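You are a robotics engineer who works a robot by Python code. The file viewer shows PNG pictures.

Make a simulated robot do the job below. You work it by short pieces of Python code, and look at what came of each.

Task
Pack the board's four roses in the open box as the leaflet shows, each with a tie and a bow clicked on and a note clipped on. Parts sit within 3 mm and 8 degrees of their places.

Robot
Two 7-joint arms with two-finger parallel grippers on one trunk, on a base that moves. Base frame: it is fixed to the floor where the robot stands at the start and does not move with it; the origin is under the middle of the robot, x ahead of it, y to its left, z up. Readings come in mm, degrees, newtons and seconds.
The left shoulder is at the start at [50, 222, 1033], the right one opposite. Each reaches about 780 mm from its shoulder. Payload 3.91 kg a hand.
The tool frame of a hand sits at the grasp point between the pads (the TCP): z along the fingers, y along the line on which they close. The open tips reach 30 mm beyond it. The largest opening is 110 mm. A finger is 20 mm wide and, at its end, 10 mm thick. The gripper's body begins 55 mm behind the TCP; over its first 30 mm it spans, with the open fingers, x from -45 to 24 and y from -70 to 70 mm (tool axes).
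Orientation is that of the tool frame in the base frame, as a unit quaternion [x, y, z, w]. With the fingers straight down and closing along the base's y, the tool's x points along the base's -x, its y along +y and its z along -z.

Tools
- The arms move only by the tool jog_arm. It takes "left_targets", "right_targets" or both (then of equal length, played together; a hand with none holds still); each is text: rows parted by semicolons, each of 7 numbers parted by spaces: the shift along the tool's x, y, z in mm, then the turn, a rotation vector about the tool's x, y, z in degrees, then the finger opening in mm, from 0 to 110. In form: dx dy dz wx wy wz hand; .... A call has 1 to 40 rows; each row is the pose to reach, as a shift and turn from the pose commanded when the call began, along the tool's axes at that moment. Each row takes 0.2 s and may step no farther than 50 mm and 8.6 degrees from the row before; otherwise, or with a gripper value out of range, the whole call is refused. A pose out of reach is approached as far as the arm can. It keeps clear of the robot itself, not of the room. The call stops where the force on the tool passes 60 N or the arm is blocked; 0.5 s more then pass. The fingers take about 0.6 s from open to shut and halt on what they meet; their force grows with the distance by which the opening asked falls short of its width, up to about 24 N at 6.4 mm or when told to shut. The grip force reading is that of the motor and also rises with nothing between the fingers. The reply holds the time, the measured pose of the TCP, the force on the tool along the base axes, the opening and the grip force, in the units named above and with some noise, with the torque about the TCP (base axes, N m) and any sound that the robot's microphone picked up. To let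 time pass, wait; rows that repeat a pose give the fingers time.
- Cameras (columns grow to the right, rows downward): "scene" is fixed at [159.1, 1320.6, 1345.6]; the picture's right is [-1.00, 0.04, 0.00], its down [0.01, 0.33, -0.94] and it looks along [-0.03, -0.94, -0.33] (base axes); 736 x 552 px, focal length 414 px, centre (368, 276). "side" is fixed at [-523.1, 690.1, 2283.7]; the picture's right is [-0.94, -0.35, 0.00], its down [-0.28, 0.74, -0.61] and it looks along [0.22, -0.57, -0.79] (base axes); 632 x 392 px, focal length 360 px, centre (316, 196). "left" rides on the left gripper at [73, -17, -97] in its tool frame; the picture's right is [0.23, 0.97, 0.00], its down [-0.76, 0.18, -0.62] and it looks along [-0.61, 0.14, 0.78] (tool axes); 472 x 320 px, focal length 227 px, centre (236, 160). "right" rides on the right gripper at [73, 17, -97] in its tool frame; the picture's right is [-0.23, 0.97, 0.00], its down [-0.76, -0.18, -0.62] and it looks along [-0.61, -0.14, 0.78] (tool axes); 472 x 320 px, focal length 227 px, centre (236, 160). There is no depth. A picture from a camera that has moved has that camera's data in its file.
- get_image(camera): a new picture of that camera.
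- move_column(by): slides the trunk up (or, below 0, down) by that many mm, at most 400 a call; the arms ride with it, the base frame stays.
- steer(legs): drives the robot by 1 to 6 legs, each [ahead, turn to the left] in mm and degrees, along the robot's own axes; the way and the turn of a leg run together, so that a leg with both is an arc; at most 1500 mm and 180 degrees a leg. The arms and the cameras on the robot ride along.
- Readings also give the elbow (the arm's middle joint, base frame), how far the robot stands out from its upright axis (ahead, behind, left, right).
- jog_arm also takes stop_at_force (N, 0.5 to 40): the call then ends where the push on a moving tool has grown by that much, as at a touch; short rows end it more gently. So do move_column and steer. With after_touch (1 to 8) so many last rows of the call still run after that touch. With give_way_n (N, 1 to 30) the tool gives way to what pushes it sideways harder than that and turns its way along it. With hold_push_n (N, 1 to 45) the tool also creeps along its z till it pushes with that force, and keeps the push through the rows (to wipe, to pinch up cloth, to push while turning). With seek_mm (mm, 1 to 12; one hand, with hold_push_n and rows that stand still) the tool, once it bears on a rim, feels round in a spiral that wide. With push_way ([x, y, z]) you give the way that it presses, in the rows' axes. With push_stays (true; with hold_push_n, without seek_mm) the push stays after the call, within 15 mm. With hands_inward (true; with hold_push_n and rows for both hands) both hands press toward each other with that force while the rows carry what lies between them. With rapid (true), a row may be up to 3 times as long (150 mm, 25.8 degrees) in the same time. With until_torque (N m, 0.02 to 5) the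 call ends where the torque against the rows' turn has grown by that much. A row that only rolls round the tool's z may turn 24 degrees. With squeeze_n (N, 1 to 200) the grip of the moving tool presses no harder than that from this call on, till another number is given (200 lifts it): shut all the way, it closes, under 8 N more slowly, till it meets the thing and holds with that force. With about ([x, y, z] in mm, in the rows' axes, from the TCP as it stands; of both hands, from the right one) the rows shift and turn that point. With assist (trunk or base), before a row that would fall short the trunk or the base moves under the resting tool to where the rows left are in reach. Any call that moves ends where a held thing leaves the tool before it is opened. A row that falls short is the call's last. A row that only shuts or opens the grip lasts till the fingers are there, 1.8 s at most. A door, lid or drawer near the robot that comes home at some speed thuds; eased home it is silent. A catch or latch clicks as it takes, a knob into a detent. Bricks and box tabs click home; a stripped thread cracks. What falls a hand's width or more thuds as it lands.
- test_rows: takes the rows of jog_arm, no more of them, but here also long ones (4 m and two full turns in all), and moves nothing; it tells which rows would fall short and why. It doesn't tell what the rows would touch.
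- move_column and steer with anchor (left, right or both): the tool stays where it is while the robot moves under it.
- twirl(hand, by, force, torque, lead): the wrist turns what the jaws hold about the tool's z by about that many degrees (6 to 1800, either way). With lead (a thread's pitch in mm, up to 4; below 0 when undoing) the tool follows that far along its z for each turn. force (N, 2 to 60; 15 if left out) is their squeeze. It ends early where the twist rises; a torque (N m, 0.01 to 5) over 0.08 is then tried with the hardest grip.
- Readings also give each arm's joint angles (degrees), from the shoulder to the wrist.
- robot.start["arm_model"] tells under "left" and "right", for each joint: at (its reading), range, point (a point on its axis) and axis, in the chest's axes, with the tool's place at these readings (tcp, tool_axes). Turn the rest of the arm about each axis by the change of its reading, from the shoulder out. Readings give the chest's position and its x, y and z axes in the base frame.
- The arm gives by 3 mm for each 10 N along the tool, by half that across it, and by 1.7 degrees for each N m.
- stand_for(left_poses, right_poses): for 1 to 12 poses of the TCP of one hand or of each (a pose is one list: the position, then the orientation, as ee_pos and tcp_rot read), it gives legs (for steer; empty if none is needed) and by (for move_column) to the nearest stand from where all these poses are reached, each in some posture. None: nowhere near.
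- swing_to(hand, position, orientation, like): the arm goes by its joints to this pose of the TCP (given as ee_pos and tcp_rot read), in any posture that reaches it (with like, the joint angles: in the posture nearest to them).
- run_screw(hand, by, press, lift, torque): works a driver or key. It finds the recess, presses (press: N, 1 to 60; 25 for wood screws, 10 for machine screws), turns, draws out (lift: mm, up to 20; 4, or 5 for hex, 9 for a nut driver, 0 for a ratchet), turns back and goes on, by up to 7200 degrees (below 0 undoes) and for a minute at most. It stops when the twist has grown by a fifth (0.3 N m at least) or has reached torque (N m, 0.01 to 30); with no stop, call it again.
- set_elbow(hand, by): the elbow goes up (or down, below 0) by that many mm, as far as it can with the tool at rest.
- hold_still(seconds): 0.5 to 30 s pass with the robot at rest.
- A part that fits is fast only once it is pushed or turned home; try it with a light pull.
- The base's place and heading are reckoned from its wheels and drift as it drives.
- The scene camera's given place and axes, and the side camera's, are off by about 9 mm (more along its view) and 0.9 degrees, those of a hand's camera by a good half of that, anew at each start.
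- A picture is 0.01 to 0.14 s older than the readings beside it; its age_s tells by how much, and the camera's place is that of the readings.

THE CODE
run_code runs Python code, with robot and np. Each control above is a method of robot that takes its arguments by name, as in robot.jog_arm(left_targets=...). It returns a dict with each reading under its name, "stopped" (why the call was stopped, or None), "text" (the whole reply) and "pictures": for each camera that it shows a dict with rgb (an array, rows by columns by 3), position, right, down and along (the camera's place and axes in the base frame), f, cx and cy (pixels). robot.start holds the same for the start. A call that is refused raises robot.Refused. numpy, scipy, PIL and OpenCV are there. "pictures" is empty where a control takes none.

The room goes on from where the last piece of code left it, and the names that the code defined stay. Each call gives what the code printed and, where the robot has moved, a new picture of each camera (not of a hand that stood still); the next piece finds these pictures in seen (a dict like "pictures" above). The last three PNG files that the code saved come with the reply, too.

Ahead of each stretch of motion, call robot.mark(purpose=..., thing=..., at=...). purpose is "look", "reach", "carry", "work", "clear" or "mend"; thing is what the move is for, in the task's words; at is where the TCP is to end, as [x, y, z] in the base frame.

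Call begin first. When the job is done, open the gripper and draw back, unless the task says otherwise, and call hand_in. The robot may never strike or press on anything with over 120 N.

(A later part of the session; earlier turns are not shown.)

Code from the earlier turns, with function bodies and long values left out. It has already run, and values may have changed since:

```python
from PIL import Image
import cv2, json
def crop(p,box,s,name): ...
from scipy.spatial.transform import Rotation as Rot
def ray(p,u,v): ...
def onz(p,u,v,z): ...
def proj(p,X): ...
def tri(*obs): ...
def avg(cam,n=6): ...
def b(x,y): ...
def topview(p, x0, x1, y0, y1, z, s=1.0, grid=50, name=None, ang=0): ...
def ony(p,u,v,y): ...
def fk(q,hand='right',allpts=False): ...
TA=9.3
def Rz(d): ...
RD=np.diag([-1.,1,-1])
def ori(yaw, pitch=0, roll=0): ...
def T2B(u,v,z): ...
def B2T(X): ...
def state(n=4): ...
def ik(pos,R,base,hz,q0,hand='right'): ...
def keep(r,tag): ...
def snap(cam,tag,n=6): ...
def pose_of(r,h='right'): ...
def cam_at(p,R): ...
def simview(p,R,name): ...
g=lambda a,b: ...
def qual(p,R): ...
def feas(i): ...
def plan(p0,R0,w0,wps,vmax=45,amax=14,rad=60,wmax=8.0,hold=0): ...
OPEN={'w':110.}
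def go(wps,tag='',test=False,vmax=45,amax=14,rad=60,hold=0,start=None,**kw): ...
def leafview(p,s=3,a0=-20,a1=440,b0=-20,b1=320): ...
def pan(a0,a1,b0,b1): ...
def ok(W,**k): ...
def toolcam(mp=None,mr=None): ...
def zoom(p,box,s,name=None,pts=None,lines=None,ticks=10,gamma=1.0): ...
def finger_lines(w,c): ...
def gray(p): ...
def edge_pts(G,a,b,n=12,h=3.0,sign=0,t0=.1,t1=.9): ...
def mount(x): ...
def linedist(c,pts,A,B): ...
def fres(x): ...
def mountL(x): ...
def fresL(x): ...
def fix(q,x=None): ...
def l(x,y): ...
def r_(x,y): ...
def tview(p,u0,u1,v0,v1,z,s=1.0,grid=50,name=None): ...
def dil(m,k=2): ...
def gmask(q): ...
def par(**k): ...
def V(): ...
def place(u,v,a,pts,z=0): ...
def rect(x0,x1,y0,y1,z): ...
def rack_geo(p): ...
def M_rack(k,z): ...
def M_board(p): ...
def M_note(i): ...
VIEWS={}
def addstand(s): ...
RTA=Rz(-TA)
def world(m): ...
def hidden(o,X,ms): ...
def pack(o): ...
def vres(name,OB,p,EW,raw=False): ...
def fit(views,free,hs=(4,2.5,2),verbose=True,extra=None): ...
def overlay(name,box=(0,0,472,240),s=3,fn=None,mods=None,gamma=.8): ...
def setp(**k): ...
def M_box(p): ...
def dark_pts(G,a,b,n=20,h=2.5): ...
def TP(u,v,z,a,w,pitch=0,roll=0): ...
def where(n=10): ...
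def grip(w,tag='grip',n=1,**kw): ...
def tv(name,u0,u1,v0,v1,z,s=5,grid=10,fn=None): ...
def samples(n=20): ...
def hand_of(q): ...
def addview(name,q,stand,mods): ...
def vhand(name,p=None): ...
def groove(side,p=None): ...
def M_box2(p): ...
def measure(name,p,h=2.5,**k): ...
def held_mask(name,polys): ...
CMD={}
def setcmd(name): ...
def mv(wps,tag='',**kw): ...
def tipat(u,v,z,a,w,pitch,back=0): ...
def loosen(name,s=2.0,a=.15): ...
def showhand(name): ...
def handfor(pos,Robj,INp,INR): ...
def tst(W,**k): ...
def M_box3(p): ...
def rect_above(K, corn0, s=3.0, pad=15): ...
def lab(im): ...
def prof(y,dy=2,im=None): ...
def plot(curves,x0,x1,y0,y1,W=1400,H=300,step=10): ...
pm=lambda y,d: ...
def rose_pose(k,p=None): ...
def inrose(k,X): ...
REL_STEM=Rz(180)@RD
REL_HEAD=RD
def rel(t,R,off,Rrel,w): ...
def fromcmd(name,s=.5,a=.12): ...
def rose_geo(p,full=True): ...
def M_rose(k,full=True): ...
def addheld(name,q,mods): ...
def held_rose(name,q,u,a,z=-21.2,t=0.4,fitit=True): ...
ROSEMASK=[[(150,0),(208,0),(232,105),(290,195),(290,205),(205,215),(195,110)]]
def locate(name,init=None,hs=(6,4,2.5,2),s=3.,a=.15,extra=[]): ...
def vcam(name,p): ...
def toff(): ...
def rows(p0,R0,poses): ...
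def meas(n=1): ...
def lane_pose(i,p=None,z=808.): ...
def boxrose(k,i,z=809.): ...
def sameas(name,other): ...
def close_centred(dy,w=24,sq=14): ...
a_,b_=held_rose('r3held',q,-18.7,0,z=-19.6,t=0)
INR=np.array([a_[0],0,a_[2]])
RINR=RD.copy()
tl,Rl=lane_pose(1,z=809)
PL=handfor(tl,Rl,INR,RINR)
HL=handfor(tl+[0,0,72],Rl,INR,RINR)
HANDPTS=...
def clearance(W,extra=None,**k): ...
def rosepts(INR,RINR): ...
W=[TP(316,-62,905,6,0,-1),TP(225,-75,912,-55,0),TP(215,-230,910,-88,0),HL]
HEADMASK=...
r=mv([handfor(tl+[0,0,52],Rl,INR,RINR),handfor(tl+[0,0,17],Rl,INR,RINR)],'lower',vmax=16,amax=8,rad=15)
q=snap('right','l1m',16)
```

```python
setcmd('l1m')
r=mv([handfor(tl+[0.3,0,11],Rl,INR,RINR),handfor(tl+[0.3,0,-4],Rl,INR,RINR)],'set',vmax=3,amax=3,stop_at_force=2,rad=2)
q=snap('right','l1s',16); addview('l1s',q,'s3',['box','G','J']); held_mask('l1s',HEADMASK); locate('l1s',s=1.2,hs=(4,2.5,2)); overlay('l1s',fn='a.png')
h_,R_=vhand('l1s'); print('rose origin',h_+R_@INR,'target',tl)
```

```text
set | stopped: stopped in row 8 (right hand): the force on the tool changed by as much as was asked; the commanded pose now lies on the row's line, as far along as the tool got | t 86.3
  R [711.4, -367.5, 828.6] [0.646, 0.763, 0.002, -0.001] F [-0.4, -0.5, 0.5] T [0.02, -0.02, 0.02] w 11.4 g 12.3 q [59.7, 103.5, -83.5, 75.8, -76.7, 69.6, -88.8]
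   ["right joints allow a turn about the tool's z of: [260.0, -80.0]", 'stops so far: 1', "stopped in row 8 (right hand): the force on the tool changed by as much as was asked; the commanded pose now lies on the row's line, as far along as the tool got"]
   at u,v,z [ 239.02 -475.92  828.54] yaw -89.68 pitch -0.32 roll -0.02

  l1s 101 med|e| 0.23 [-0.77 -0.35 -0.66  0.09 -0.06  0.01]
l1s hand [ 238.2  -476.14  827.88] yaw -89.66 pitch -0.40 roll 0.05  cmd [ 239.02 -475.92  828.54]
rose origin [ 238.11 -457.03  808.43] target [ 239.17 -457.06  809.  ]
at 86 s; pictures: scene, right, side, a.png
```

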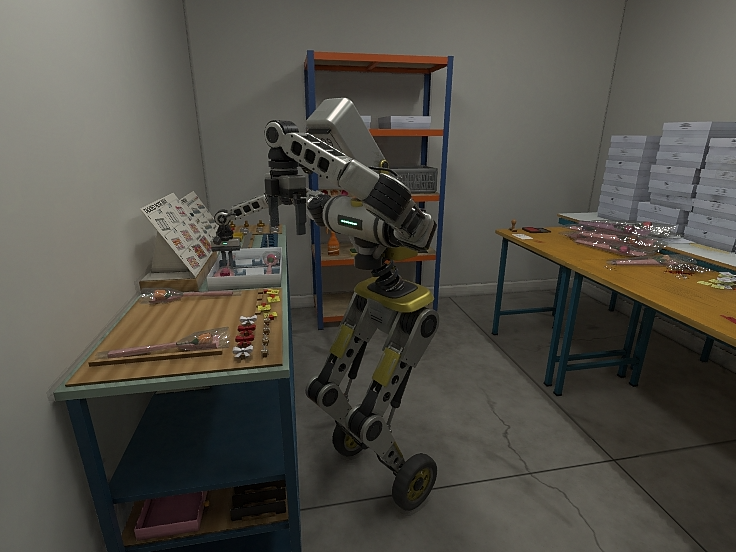

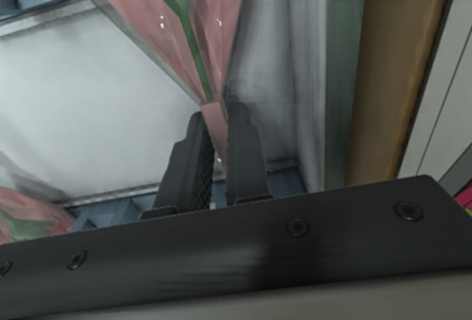

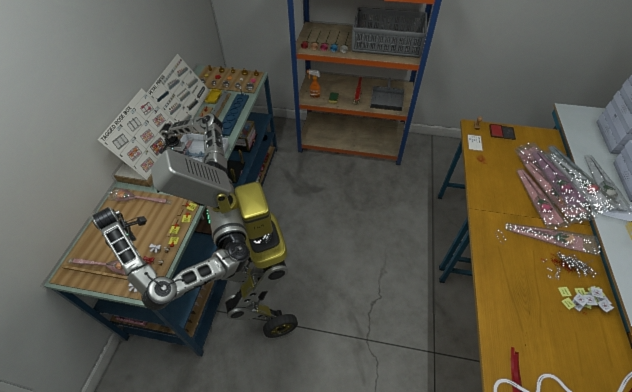

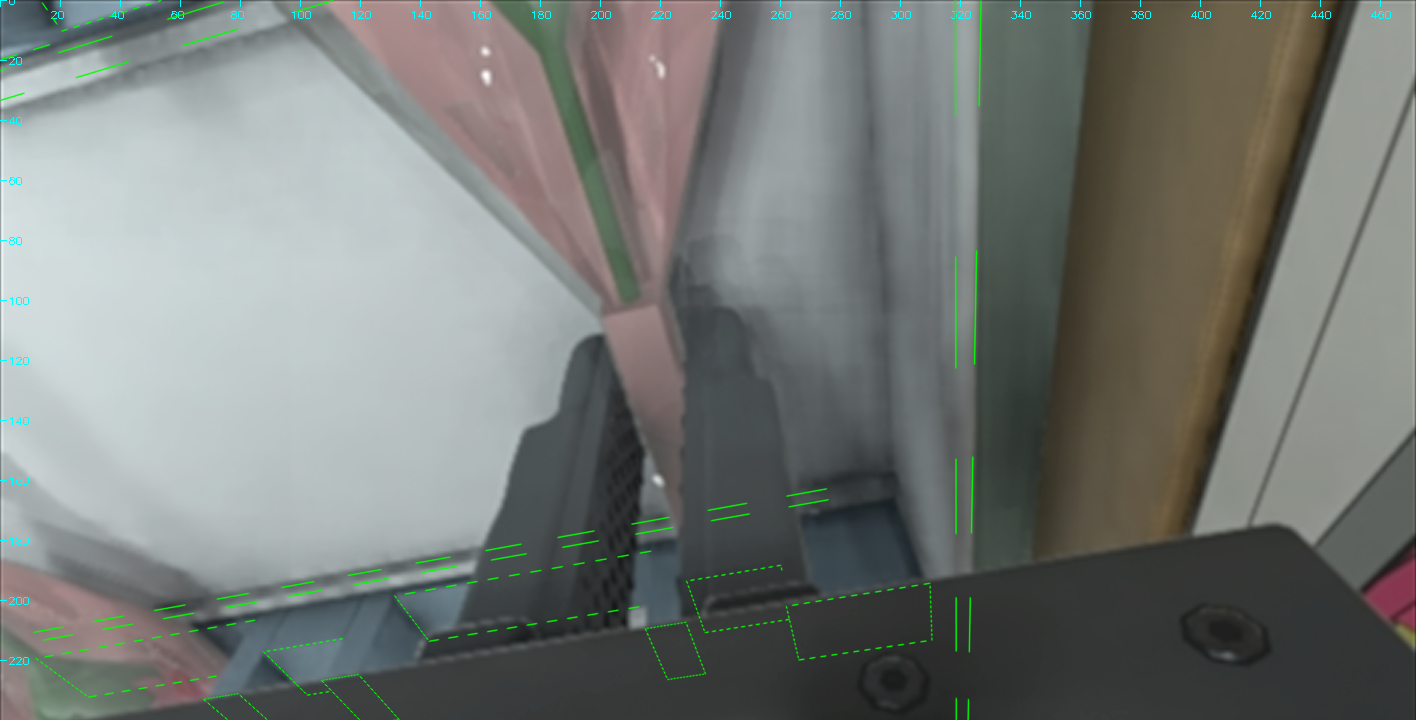

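```python
robot.mark(purpose='clear',thing='second pink rose',at=list(np.round(T2B(236,-476,905))))
r=grip(27,'open')
q=snap('right','l1o',12); boxrose('q1',1); addview('l1o',q,'s3',['box','G','J']); held_mask('l1o',HEADMASK); sameas('l1o','l1s'); fit(['l1o'],['l1o_.'],hs=(2.5,2)); overlay('l1o',fn='a.png',mods=['q1F','G','J','box'])
t4,Rr4=rose_pose('r4'); H4_=rel(t4,Rr4,[17,0,112],REL_STEM,55)
robot.mark(purpose='reach',thing='first orange rose',at=list(np.round(rel(t4,Rr4,[17,0,21],REL_STEM,0)[0])))
setcmd('l1s')
W=[TP(234,-476,905,-90,30),TP(235,-290,920,-60,40),TP(290,-175,918,-15,50),H4_]
print(clearance(W,rad=50))
if tst(W,rad=50) and clearance(W,rad=50)>10:
    r=mv(W,'hover r4',rad=50)
    q=snap('right','r4h',16); addview('r4h',q,'s3',['board','r4']); loosen('r4h',.9,.1); overlay('r4h',fn='b.png',mods=['board','r4F'])
```

```text
open | stopped: None | t 86.8
  R [711.4, -367.5, 828.5] [0.646, 0.763, 0.001, -0.002] F [-0.2, -0.5, -0.1] T [-0.06, 0.0, -0.02] w 27.5 g 0.1 q [59.7, 103.5, -83.6, 75.8, -76.7, 69.6, -88.8]

  l1o 100 med|e| 0.23 [-0.65 -0.22 -1.09  0.03  0.05  0.04]
15.593406583455131
17 every row is in reach
hover r4 | stopped: None | t 90.9
  R [755.4, -60.4, 911.2] [-0.106, 0.994, 0.0, 0.027] F [1.1, 0.1, 0.7] T [-0.01, 0.01, 0.0] w 54.3 g 0.0 q [70.2, 67.1, -59.9, 80.6, -101.8, 98.0, -141.4]
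   ["right joints allow a turn about the tool's z of: [310.0, -30.0]", 'stops so far: 1']
   at u,v,z [ 330.37 -181.16  910.82] yaw 2.98 pitch 3.06 roll -0.41
at 91 s; pictures: scene, right, side, a.png, b.png
```

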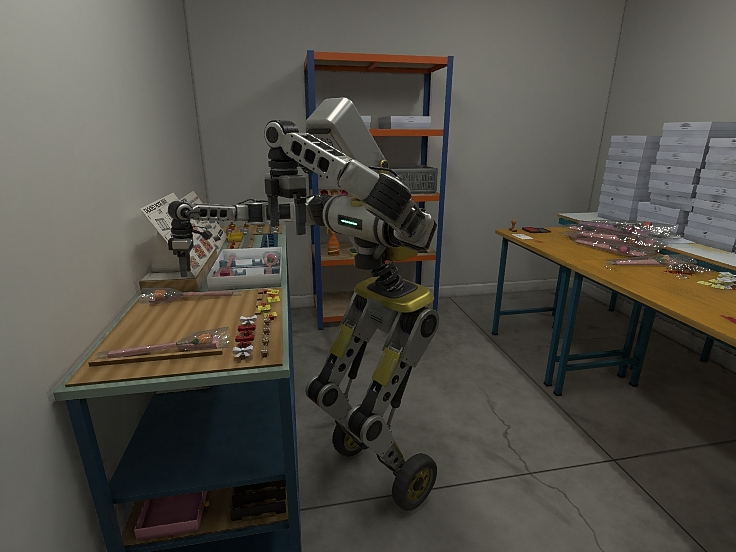

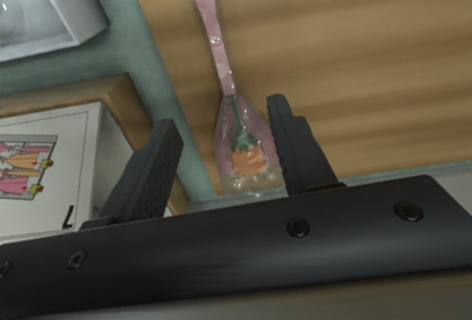

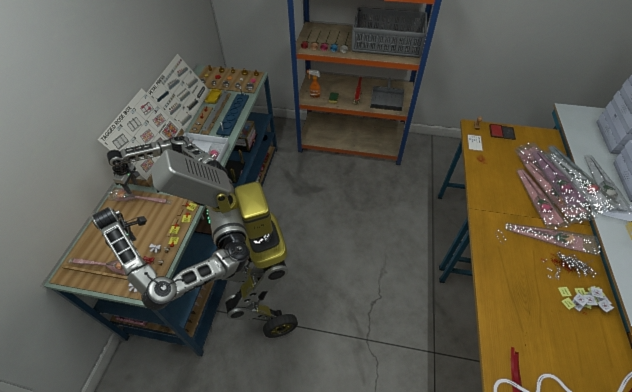

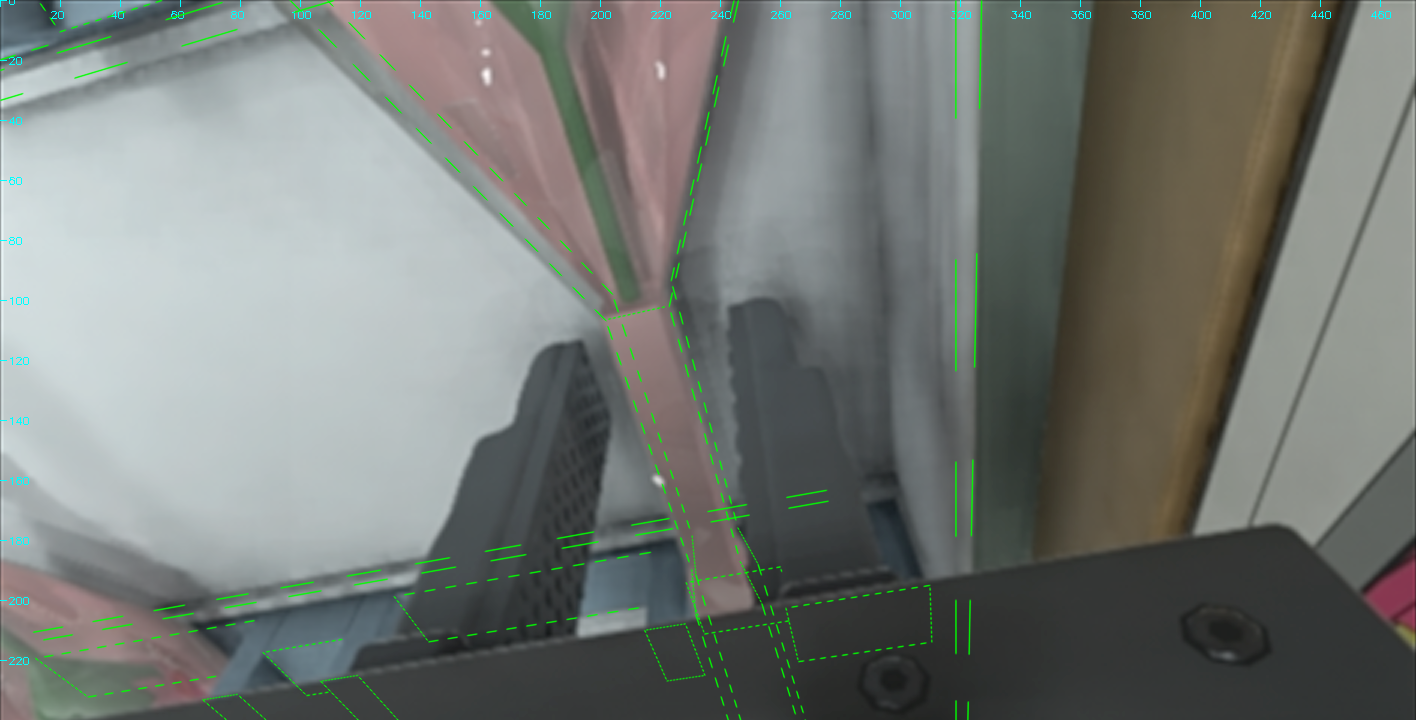

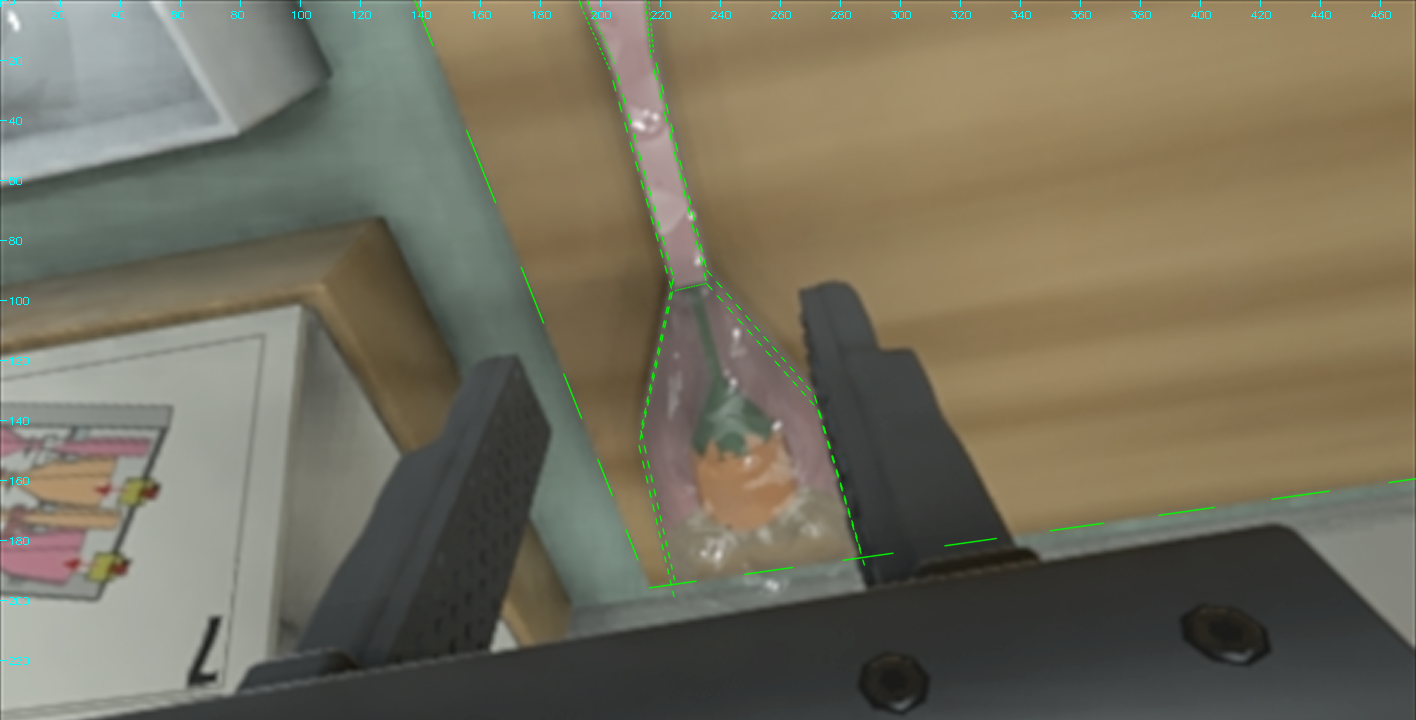

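```python
def blendcmd(name,k=.6):
    hp_,R_=vhand(name); CMD['p']=(1-k)*CMD['p']+k*T2B(*hp_); CMD['R']=Rot.from_matrix([CMD['R'],Rz(TA)@R_]).mean([1-k*.5,k*.5]).as_matrix()
VIEWS['r4h']['mods']=['board','r4','box']
OB=fit(['r4h','r3g','r3h','s3a','A1'],['r4[uva]','r4h_.'],hs=(3,2)); showhand('r4h'); blendcmd('r4h')
t4,Rr4=rose_pose('r4')
r=mv([rel(t4,Rr4,[17,0,62],REL_STEM,34),rel(t4,Rr4,[17,0,21],REL_STEM,28)],'down r4',vmax=20,amax=9)
q=snap('right','r4g',12); addview('r4g',q,'s3',['r4','board']); loosen('r4g',.9,.1)
OB=fit(['r4g','r4h','r3g','r3h','s3a','A1'],['r4[uva]','r4[gh]_.'],hs=(4,2.5,2)); hg,Rg=showhand('r4g'); t4,Rr4=rose_pose('r4'); o4=Rg.T@(t4-hg); print('rose origin in tool',o4,np.degrees(Rot.from_matrix(Rg.T@Rr4@REL_STEM).as_rotvec()))
overlay('r4g',fn='a.png',mods=['r4F','board'])
```

```text
r4u=352.35(0.17) r4v=-180.79(0.11) r4a=182.96(0.10)
  r4h 172 med|e| 0.18 [ 0.74 -0.32 -0.17  0.02  0.05  0.02]
  r3g 78 med|e| 0.33 [ 0.81 -0.8  -1.28  0.03  0.02 -0.  ]
  r3h 174 med|e| 0.22 [ 1.2  -0.46  0.51  0.11 -0.03 -0.03]
  s3a 180 med|e| 0.23 [ 0.54  0.53 -0.6  -0.03 -0.12  0.06]
  A1 332 med|e| 0.10 [-0.37  0.13 -0.88  0.03 -0.01 -0.07]
r4h hand [ 331.05 -181.6   910.65] yaw 3.00 pitch 3.01 roll -0.38  cmd [ 329.14 -181.99  912.58]
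down r4 | stopped: None | t 92.9
  R [759.7, -60.0, 822.3] [-0.106, 0.994, 0.002, 0.028] F [0.0, 0.3, -0.1] T [0.01, -0.01, 0.0] w 28.3 g 0.0 q [60.6, 65.6, -62.8, 77.6, -103.6, 85.1, -142.1]
   ["right joints allow a turn about the tool's z of: [310.0, -30.0]", 'stops so far: 1']
   at u,v,z [ 334.57 -181.16  821.61] yaw 2.94 pitch 3.20 roll -0.23
r4u=352.32(0.17) r4v=-180.81(0.10) r4a=182.93(0.09)
  r4g 116 med|e| 0.24 [ 0.59 -0.31 -0.82  0.03  0.    0.02]
  r4h 173 med|e| 0.17 [ 0.75 -0.34 -0.2   0.02  0.05  0.02]
  r3g 78 med|e| 0.33 [ 0.81 -0.8  -1.28  0.03  0.02 -0.  ]
  r3h 174 med|e| 0.22 [ 1.2  -0.46  0.51  0.11 -0.03 -0.03]
  s3a 180 med|e| 0.23 [ 0.54  0.53 -0.6  -0.03 -0.12  0.06]
  A1 332 med|e| 0.10 [-0.37  0.13 -0.88  0.03 -0.01 -0.07]
r4g hand [ 335.1  -181.56  820.78] yaw 2.95 pitch 3.21 roll -0.20  cmd [ 334.2  -181.73  821.73]
rose origin in tool [-16.15  -0.06  19.98] [-0.2  -0.08  0.03]
at 93 s; pictures: scene, right, side, a.png
```

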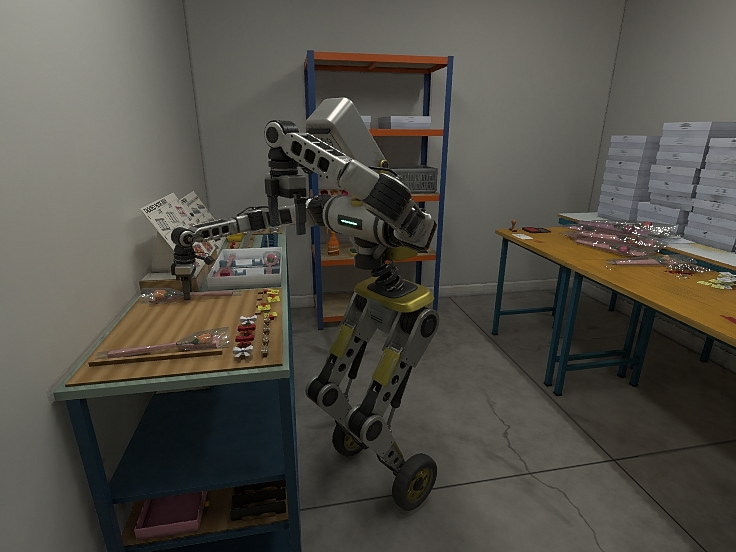

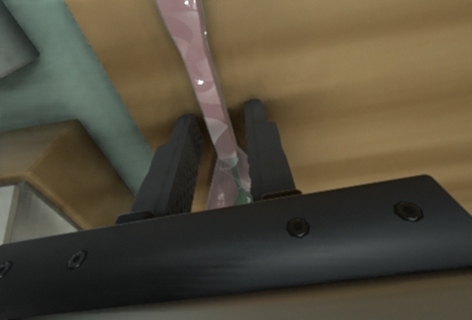

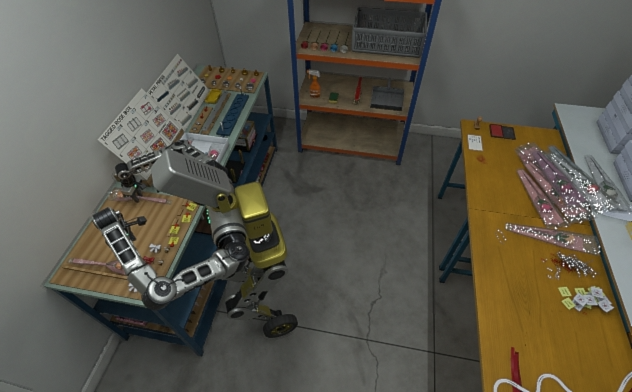

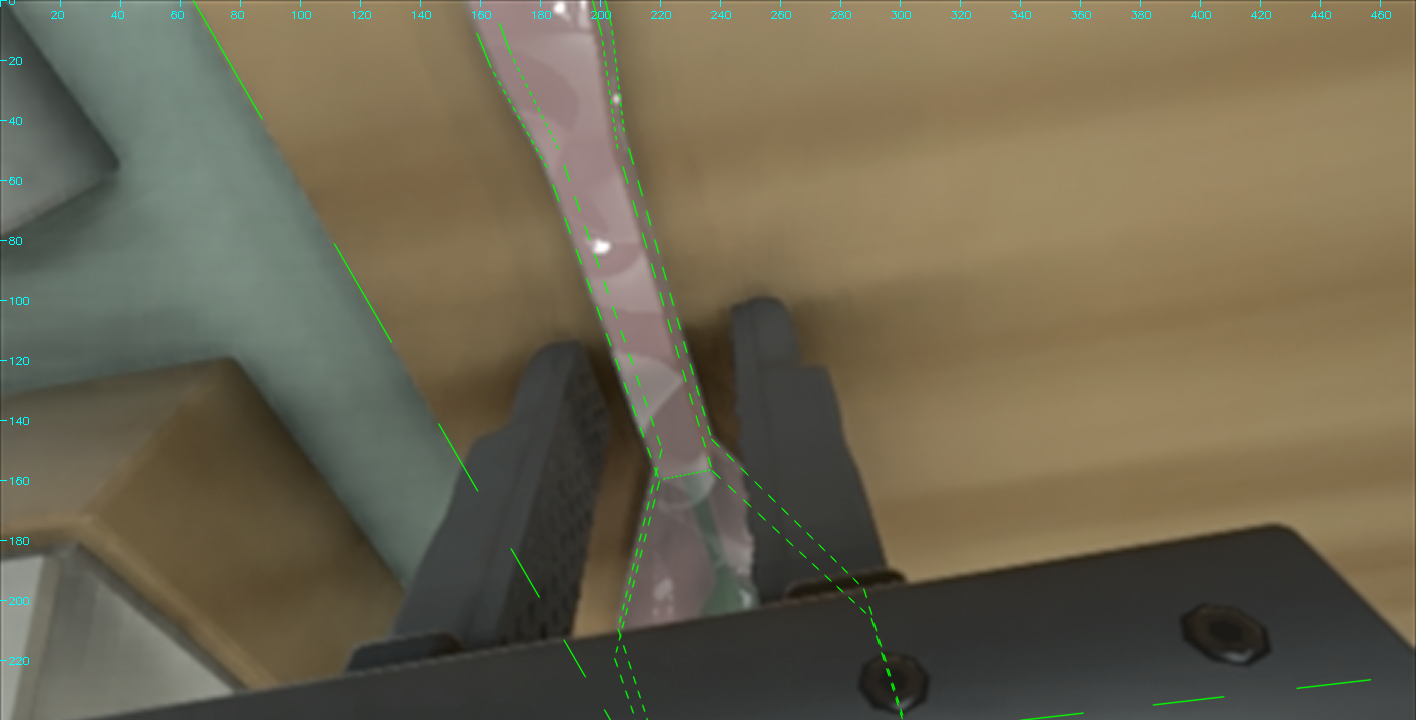

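```python
r=grip(0,squeeze_n=14,n=2)
q=snap('right','r4held',16)
a_,b_=held_rose('r4held',q,16.15,180,z=-20.1,t=0); print(a_); overlay('r4held',fn='b.png',box=(130,0,290,215),s=4.5,mods=['r4heldR'])
INR=np.array([-16.2,0,20.1]); RINR=RD@Rz(180)
tl,Rl=lane_pose(2,z=809); PL=handfor(tl,Rl,INR,RINR); HL=handfor(tl+[0,0,75],Rl,INR,RINR); print(B2T(PL[0]))
robot.mark(purpose='carry',thing='first orange rose',at=list(np.round(PL[0])))
blendcmd('r4g')
W=[TP(325,-176,905,3,0,1),TP(195,-165,912,-40,0),TP(175,-270,912,-80,0),HL]
cl=clearance(W,rosepts(INR,RINR)); print(cl)
if tst(W+[PL],rad=60,vmax=40,amax=10) and cl>10 and r['right_width']>9:
    r=mv(W,'carry',rad=60,vmax=40,amax=10)
    q=snap('right','l2h',16)
    addview('l2h',q,'s3',['box','G','J']); held_mask('l2h',ROSEMASK)
    def mask_roses(name,ks):
        p=V(); c=vcam(name,p)
        for k in ks:
            t,R=rose_pose(k)
            secs=[(-134.3,41,25),(-52,32,22),(0,6.5,6.5),(58,6.5,6.5),(72,9,8),(196,12.5,9)]
            for a_,b_ in zip(secs[:-1],secs[1:]):
                for s0 in np.linspace(0,1,5)[:-1]:
                    pts=[]
                    for s in(s0,s0+.25):
                        x,w,h=np.array(a_)+(np.array(b_)-a_)*s; ww=w*.55 if h>10 else w; hh=5 if h>10 else h
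                        pts+=[[x,sy*w,sz*hh] for sy in(-1,1) for sz in(-1,1)]+[[x,sy*ww,sz*h] for sy in(-1,1) for sz in(-1,1)]
                    X=np.array(pts)@R.T+t
                    if ((X-c['position'])@c['along']).min()>10:
                        m=np.zeros((320,472),np.uint8); cv2.fillPoly(m,[cv2.convexHull(np.clip(proj(c,X),-3000,3000).astype(np.int32))],1); VIEWS[name]['mask']|=dil(m,2)
    mask_roses('l2h',['q1','q4']); locate('l2h',s=1.2,hs=(4,2.5,2)); overlay('l2h',fn='a.png',mods=['box','G','J','q4F','q1F'])
```

```text
grip | stopped: None | t 94.4
  R [759.7, -59.8, 822.4] [-0.106, 0.994, 0.002, 0.028] F [1.0, 0.0, 0.1] T [0.03, -0.02, -0.05] w 11.5 g 11.2 q [60.7, 65.6, -62.8, 77.6, -103.6, 85.1, -142.1]
r4heldRu=16.39(0.57) r4heldRv=-0.42(0.27) r4heldRa=179.86(0.27) r4heldRz=-20.10(0.29) r4heldRt=0.44(0.71)
  r4held 49 med|e| 0.30 [0. 0. 0. 0. 0. 0.]
[-16.39  -0.42  20.1 ]
[ 181.1  -462.72  829.1 ]
-6.235842587243605
23 every row is in reach
at 94 s; pictures: scene, right, side, b.png
```

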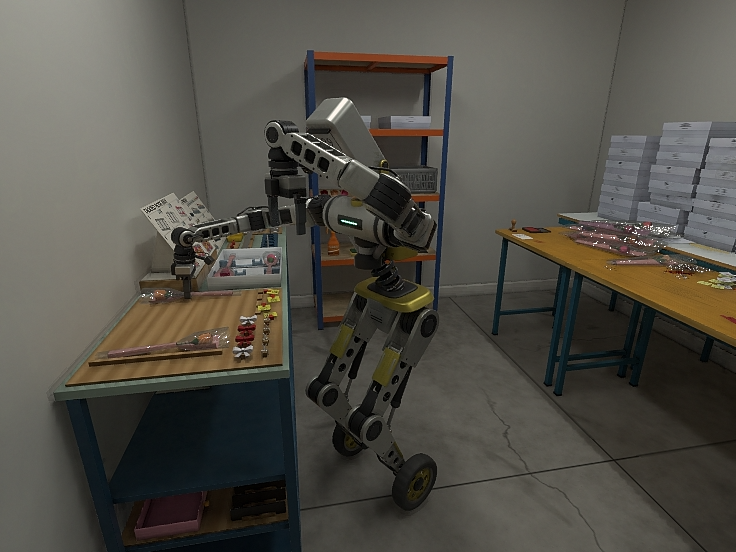

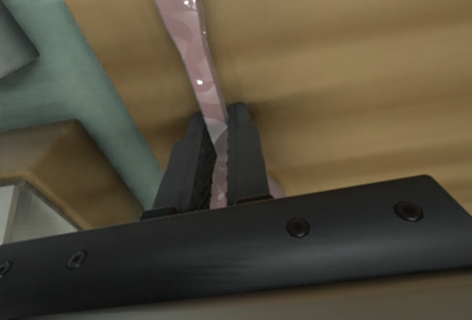

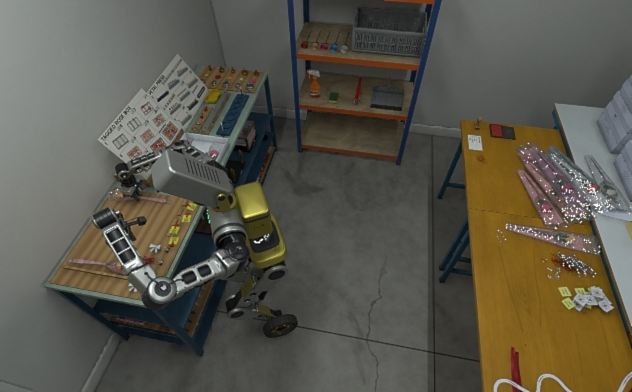

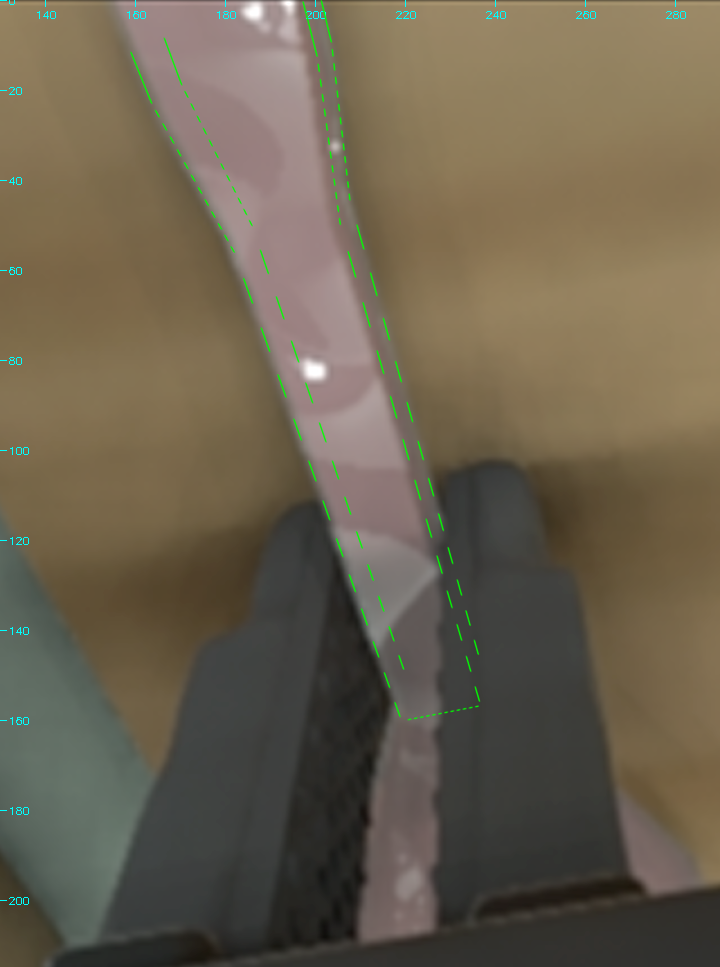

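```python
def mask_roses(name,ks):
    p=V(); c=vcam(name,p)
    for k in ks:
        t,R=rose_pose(k)
        secs=[(-134.3,41,25),(-52,32,22),(0,6.5,6.5),(58,6.5,6.5),(72,9,8),(196,12.5,9)]
        for a_,b_ in zip(secs[:-1],secs[1:]):
            for s0 in np.linspace(0,1,5)[:-1]:
                pts=[]
                for s in(s0,s0+.25):
                    x,w,h=np.array(a_)+(np.array(b_)-a_)*s; ww=w*.55 if h>10 else w; hh=5 if h>10 else h
                    pts+=[[x,sy*w,sz*hh] for sy in(-1,1) for sz in(-1,1)]+[[x,sy*ww,sz*h] for sy in(-1,1) for sz in(-1,1)]
                X=np.array(pts)@R.T+t
                if ((X-c['position'])@c['along']).min()>10:
                    m=np.zeros((320,472),np.uint8); cv2.fillPoly(m,[cv2.convexHull(np.clip(proj(c,X),-3000,3000).astype(np.int32))],1); VIEWS[name]['mask']|=dil(m,2)
W=[TP(325,-174,905,3,0,1),TP(175,-150,912,-18,0),TP(160,-270,912,-72,0),HL]
cl=clearance(W,rosepts(INR,RINR)); print(cl)
if tst(W+[PL],rad=60,vmax=40,amax=10) and cl>10:
    r=mv(W,'carry',rad=60,vmax=40,amax=10)
    q=snap('right','l2h',16)
    addview('l2h',q,'s3',['box','G','J']); held_mask('l2h',ROSEMASK)
    mask_roses('l2h',['q1','q4']); locate('l2h',s=1.2,hs=(4,2.5,2)); overlay('l2h',fn='a.png',mods=['box','G','J','q4F','q1F'])
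```

```text
13.48801675926012
24 every row is in reach
carry | stopped: None | t 99.3
  R [649.9, -365.0, 903.6] [0.652, 0.758, -0.001, 0.0] F [0.4, -0.8, -0.2] T [0.01, -0.04, 0.03] w 11.3 g 14.3 q [62.5, 118.5, -77.2, 94.5, -78.0, 77.6, -82.0]
   ["right joints allow a turn about the tool's z of: [260.0, -90.0]", 'stops so far: 1']
   at u,v,z [ 180.36 -463.09  903.5 ] yaw -90.57 pitch 0.06 roll -0.05

  l2h 158 med|e| 0.21 [-0.36 -0.02  0.06  0.03  0.05 -0.  ]
l2h hand [ 180.   -463.05  903.57] yaw -90.57 pitch 0.02 roll -0.09  cmd [ 181.1  -462.72  904.1 ]
at 99 s; pictures: scene, right, side, a.png
```

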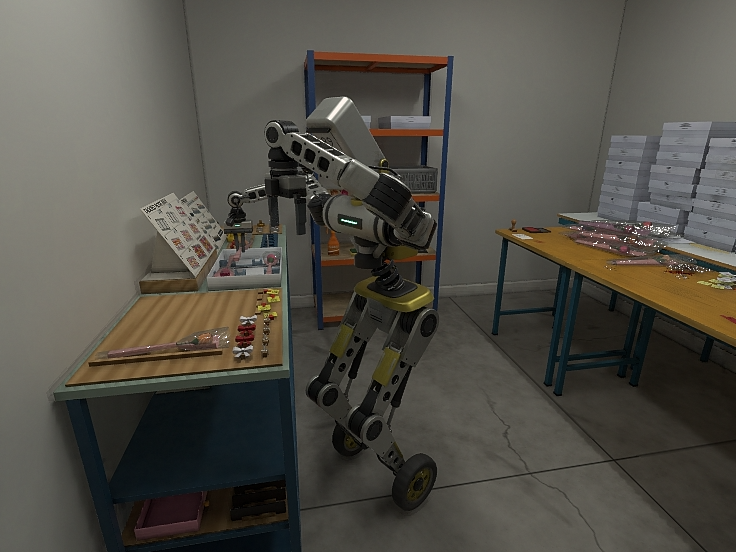

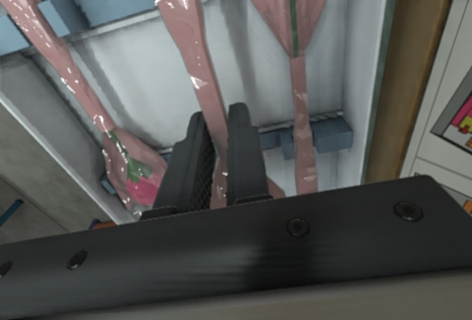

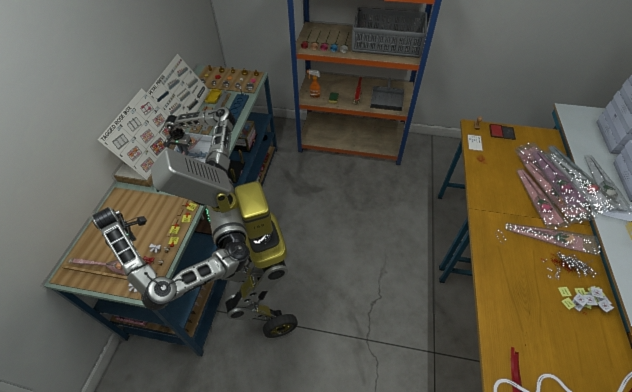

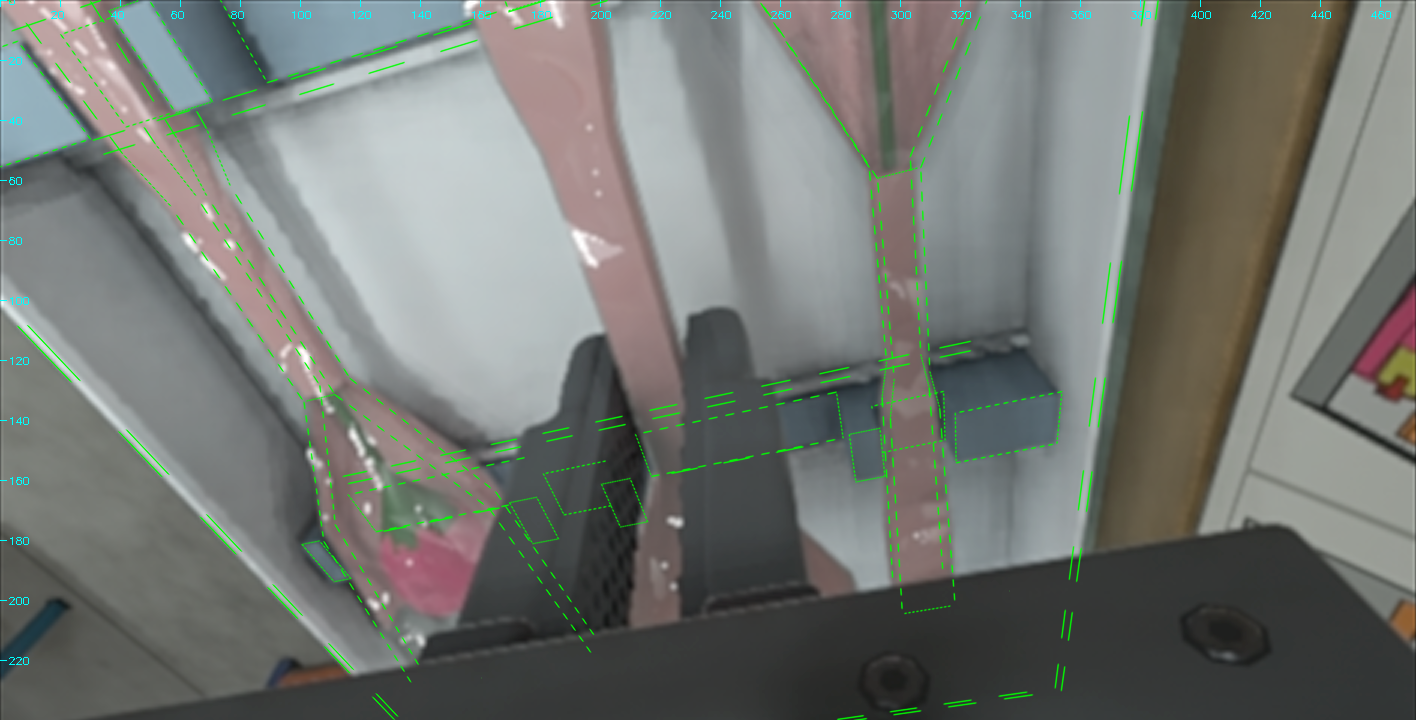

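```python
blendcmd('l2h'); INR[1]=-.2
r=mv([handfor(tl+[0,0,55],Rl,INR,RINR),handfor(tl+[0,0,17],Rl,INR,RINR)],'lower',vmax=16,amax=8,rad=15)
q=snap('right','l2m',16); addview('l2m',q,'s3',['box','G','J']); held_mask('l2m',ROSEMASK); mask_roses('l2m',['q1','q4']); locate('l2m',s=1.0,hs=(4,2.5,2)); overlay('l2m',fn='a.png',mods=['box','G','J','q4F','q1F'])
h_,R_=vhand('l2m'); print('rose origin',h_+R_@INR,'target',tl)
```

```text
lower | stopped: None | t 100.9
  R [650.9, -363.9, 846.3] [0.652, 0.758, -0.001, 0.0] F [-0.3, 0.5, 1.0] T [0.0, -0.02, -0.03] w 11.3 g 14.0 q [62.5, 115.4, -86.3, 93.6, -79.2, 68.3, -81.6]
   ["right joints allow a turn about the tool's z of: [260.0, -90.0]", 'stops so far: 1']
   at u,v,z [ 180.97 -462.31  846.42] yaw -90.58 pitch 0.04 roll -0.04

  l2m 127 med|e| 0.15 [-0.35  0.37  0.07 -0.07 -0.    0.19]
l2m hand [ 180.68 -461.89  846.49] yaw -90.39 pitch 0.10 roll -0.04  cmd [ 181.3  -462.72  846.1 ]
rose origin [ 180.36 -478.12  826.42] target [ 181.07 -478.92  809.  ]
at 101 s; pictures: scene, right, side, a.png
```

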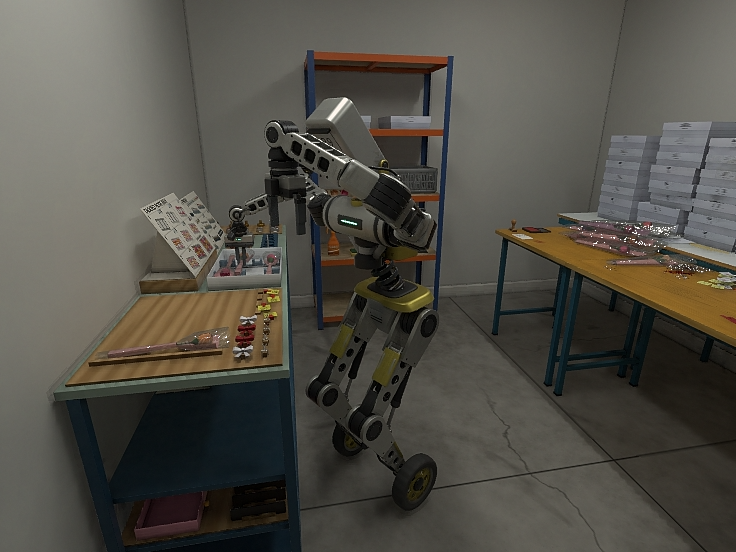

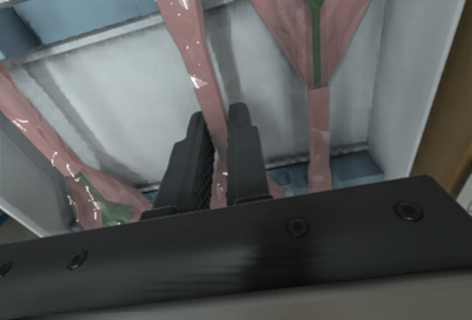

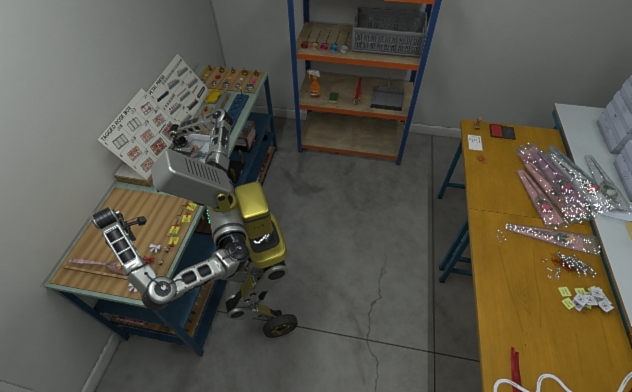

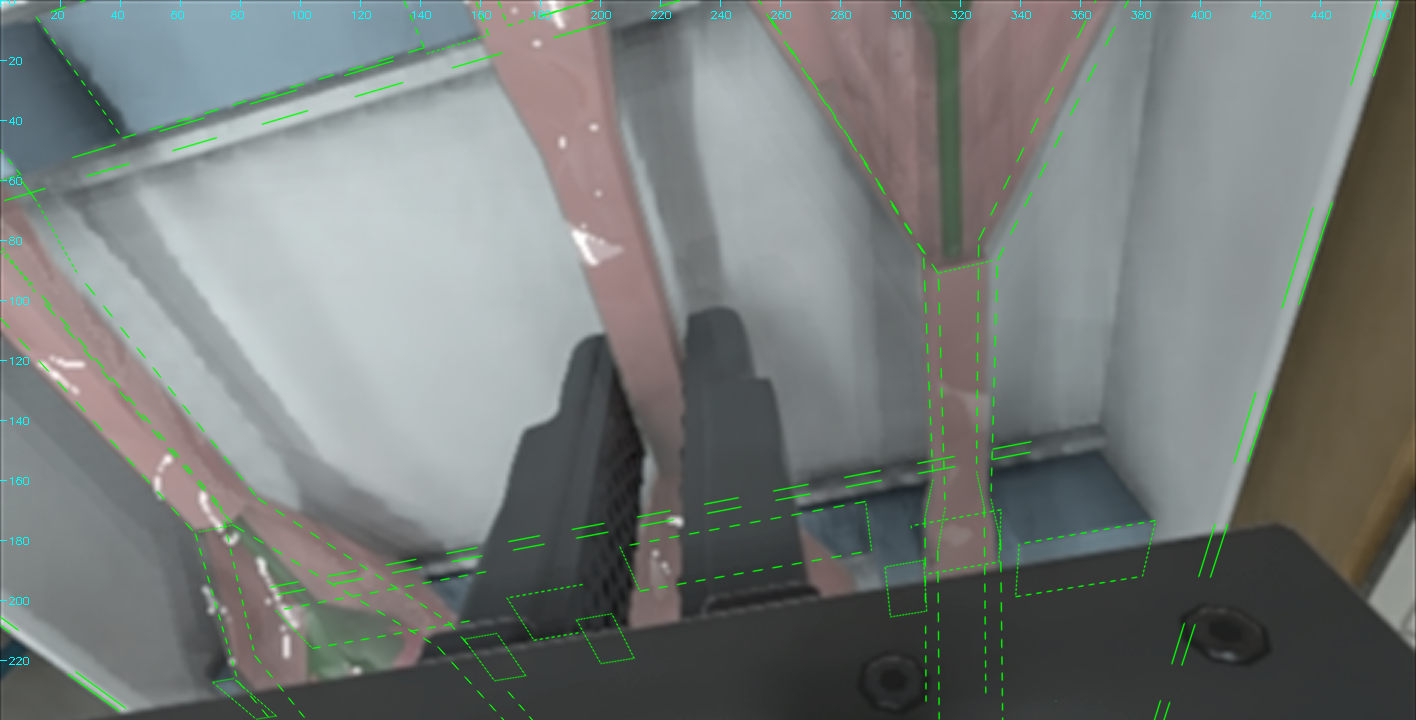

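```python
r=mv([handfor(tl+[0,-.6,-4],Rl,INR,RINR)],'set',vmax=3,amax=3,stop_at_force=2)
q=snap('right','l2s',12); addview('l2s',q,'s3',['box','G','J']); held_mask('l2s',ROSEMASK); mask_roses('l2s',['q1','q4']); locate('l2s',s=1.0,hs=(4,2.5,2))
h_,R_=vhand('l2s'); o=h_+R_@INR; print('rose origin',o,'target',tl)
def relp(t,R,off,Rrel,w,pitch,back=0):
    """as rel, with the hand leaning about the grip point on the stem"""
    Rh=R@Rrel@Rot.from_euler('y',-pitch,degrees=True).as_matrix(); return (T2B(*(t+R@np.array([off[0],off[1],0.])-Rh[:,2]*(off[2]+back))),Rz(TA)@Rh,w)
t1,Rr1=rose_pose('r1'); G1=relp(t1,Rr1,[17,0,22],REL_HEAD,28,15); H1_=relp(t1,Rr1,[17,0,22],REL_HEAD,50,15,back=85); print(B2T(G1[0]),B2T(H1_[0]),RTA@G1[1][:,2])
if r['stopped'] and np.abs(o-tl).max()<1.6:
    robot.mark(purpose='clear',thing='first orange rose',at=list(np.round(T2B(181,-463,905))))
    r=grip(25,'open')
    q=snap('right','l2o',12); boxrose('q2',2); addview('l2o',q,'s3',['box','G','J']); sameas('l2o','l2s'); overlay('l2o',fn='a.png',mods=['q1F','q2F','G','J','box'])
    robot.mark(purpose='reach',thing='second orange rose',at=list(np.round(G1[0])))
    W=[TP(181,-463,905,-90,28),TP(235,-130,925,-45,40,5),H1_]
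    if tst(W+[G1],rad=60) and clearance(W)>10:
        r=mv(W,'hover r1',rad=60)
        q=snap('right','r1h',16); addview('r1h',q,'s3',['board','r1']); loosen('r1h',.9,.1); overlay('r1h',fn='b.png',mods=['board','r1F'])
```

```text
set | stopped: stopped in row 8 (right hand): the force on the tool changed by as much as was asked; the commanded pose now lies on the row's line, as far along as the tool got | t 103.2
  R [650.8, -363.4, 828.9] [0.651, 0.759, -0.001, 0.0] F [-0.2, -0.2, 0.5] T [0.0, -0.01, 0.01] w 11.3 g 14.4 q [61.9, 114.1, -88.9, 92.8, -79.2, 65.1, -81.8]
   ["right joints allow a turn about the tool's z of: [260.0, -90.0]", 'stops so far: 1', "stopped in row 8 (right hand): the force on the tool changed by as much as was asked; the commanded pose now lies on the row's line, as far along as the tool got"]
   at u,v,z [ 180.94 -462.33  829.17] yaw -90.50 pitch 0.09 roll -0.11

  l2s 82 med|e| 0.28 [-0.18 -0.94  0.13  0.17 -0.1  -0.08]
l2s hand [ 180.61 -463.23  829.3 ] yaw -90.58 pitch -0.06 roll 0.01  cmd [ 180.94 -462.33  829.17]
rose origin [ 180.25 -479.4   809.18] target [ 181.07 -478.92  809.  ]
[297.98 203.24 822.31] [280.75 202.22 905.54] [ 0.2   0.01 -0.98]
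open | stopped: None | t 103.8
  R [650.8, -363.4, 828.9] [0.649, 0.761, -0.001, 0.0] F [0.3, -1.1, 0.3] T [0.01, 0.0, 0.02] w 25.1 g 0.0 q [61.9, 114.1, -88.9, 92.8, -79.2, 65.1, -82.2]
22 every row is in reach
hover r1 | stopped: None | t 108.2
  R [642.4, 309.6, 904.1] [-0.112, 0.988, 0.011, 0.104] F [0.3, -0.5, 0.5] T [0.06, 0.03, 0.01] w 50.3 g 0.0 q [84.4, 8.1, -74.6, 46.6, -115.1, 91.5, -116.2]
   ["right joints allow a turn about the tool's z of: [300.0, -50.0]", 'stops so far: 1']
   at u,v,z [278.58 202.76 904.42] yaw 3.69 pitch 12.04 roll -0.10
at 108 s; pictures: scene, right, side, a.png, b.png
```

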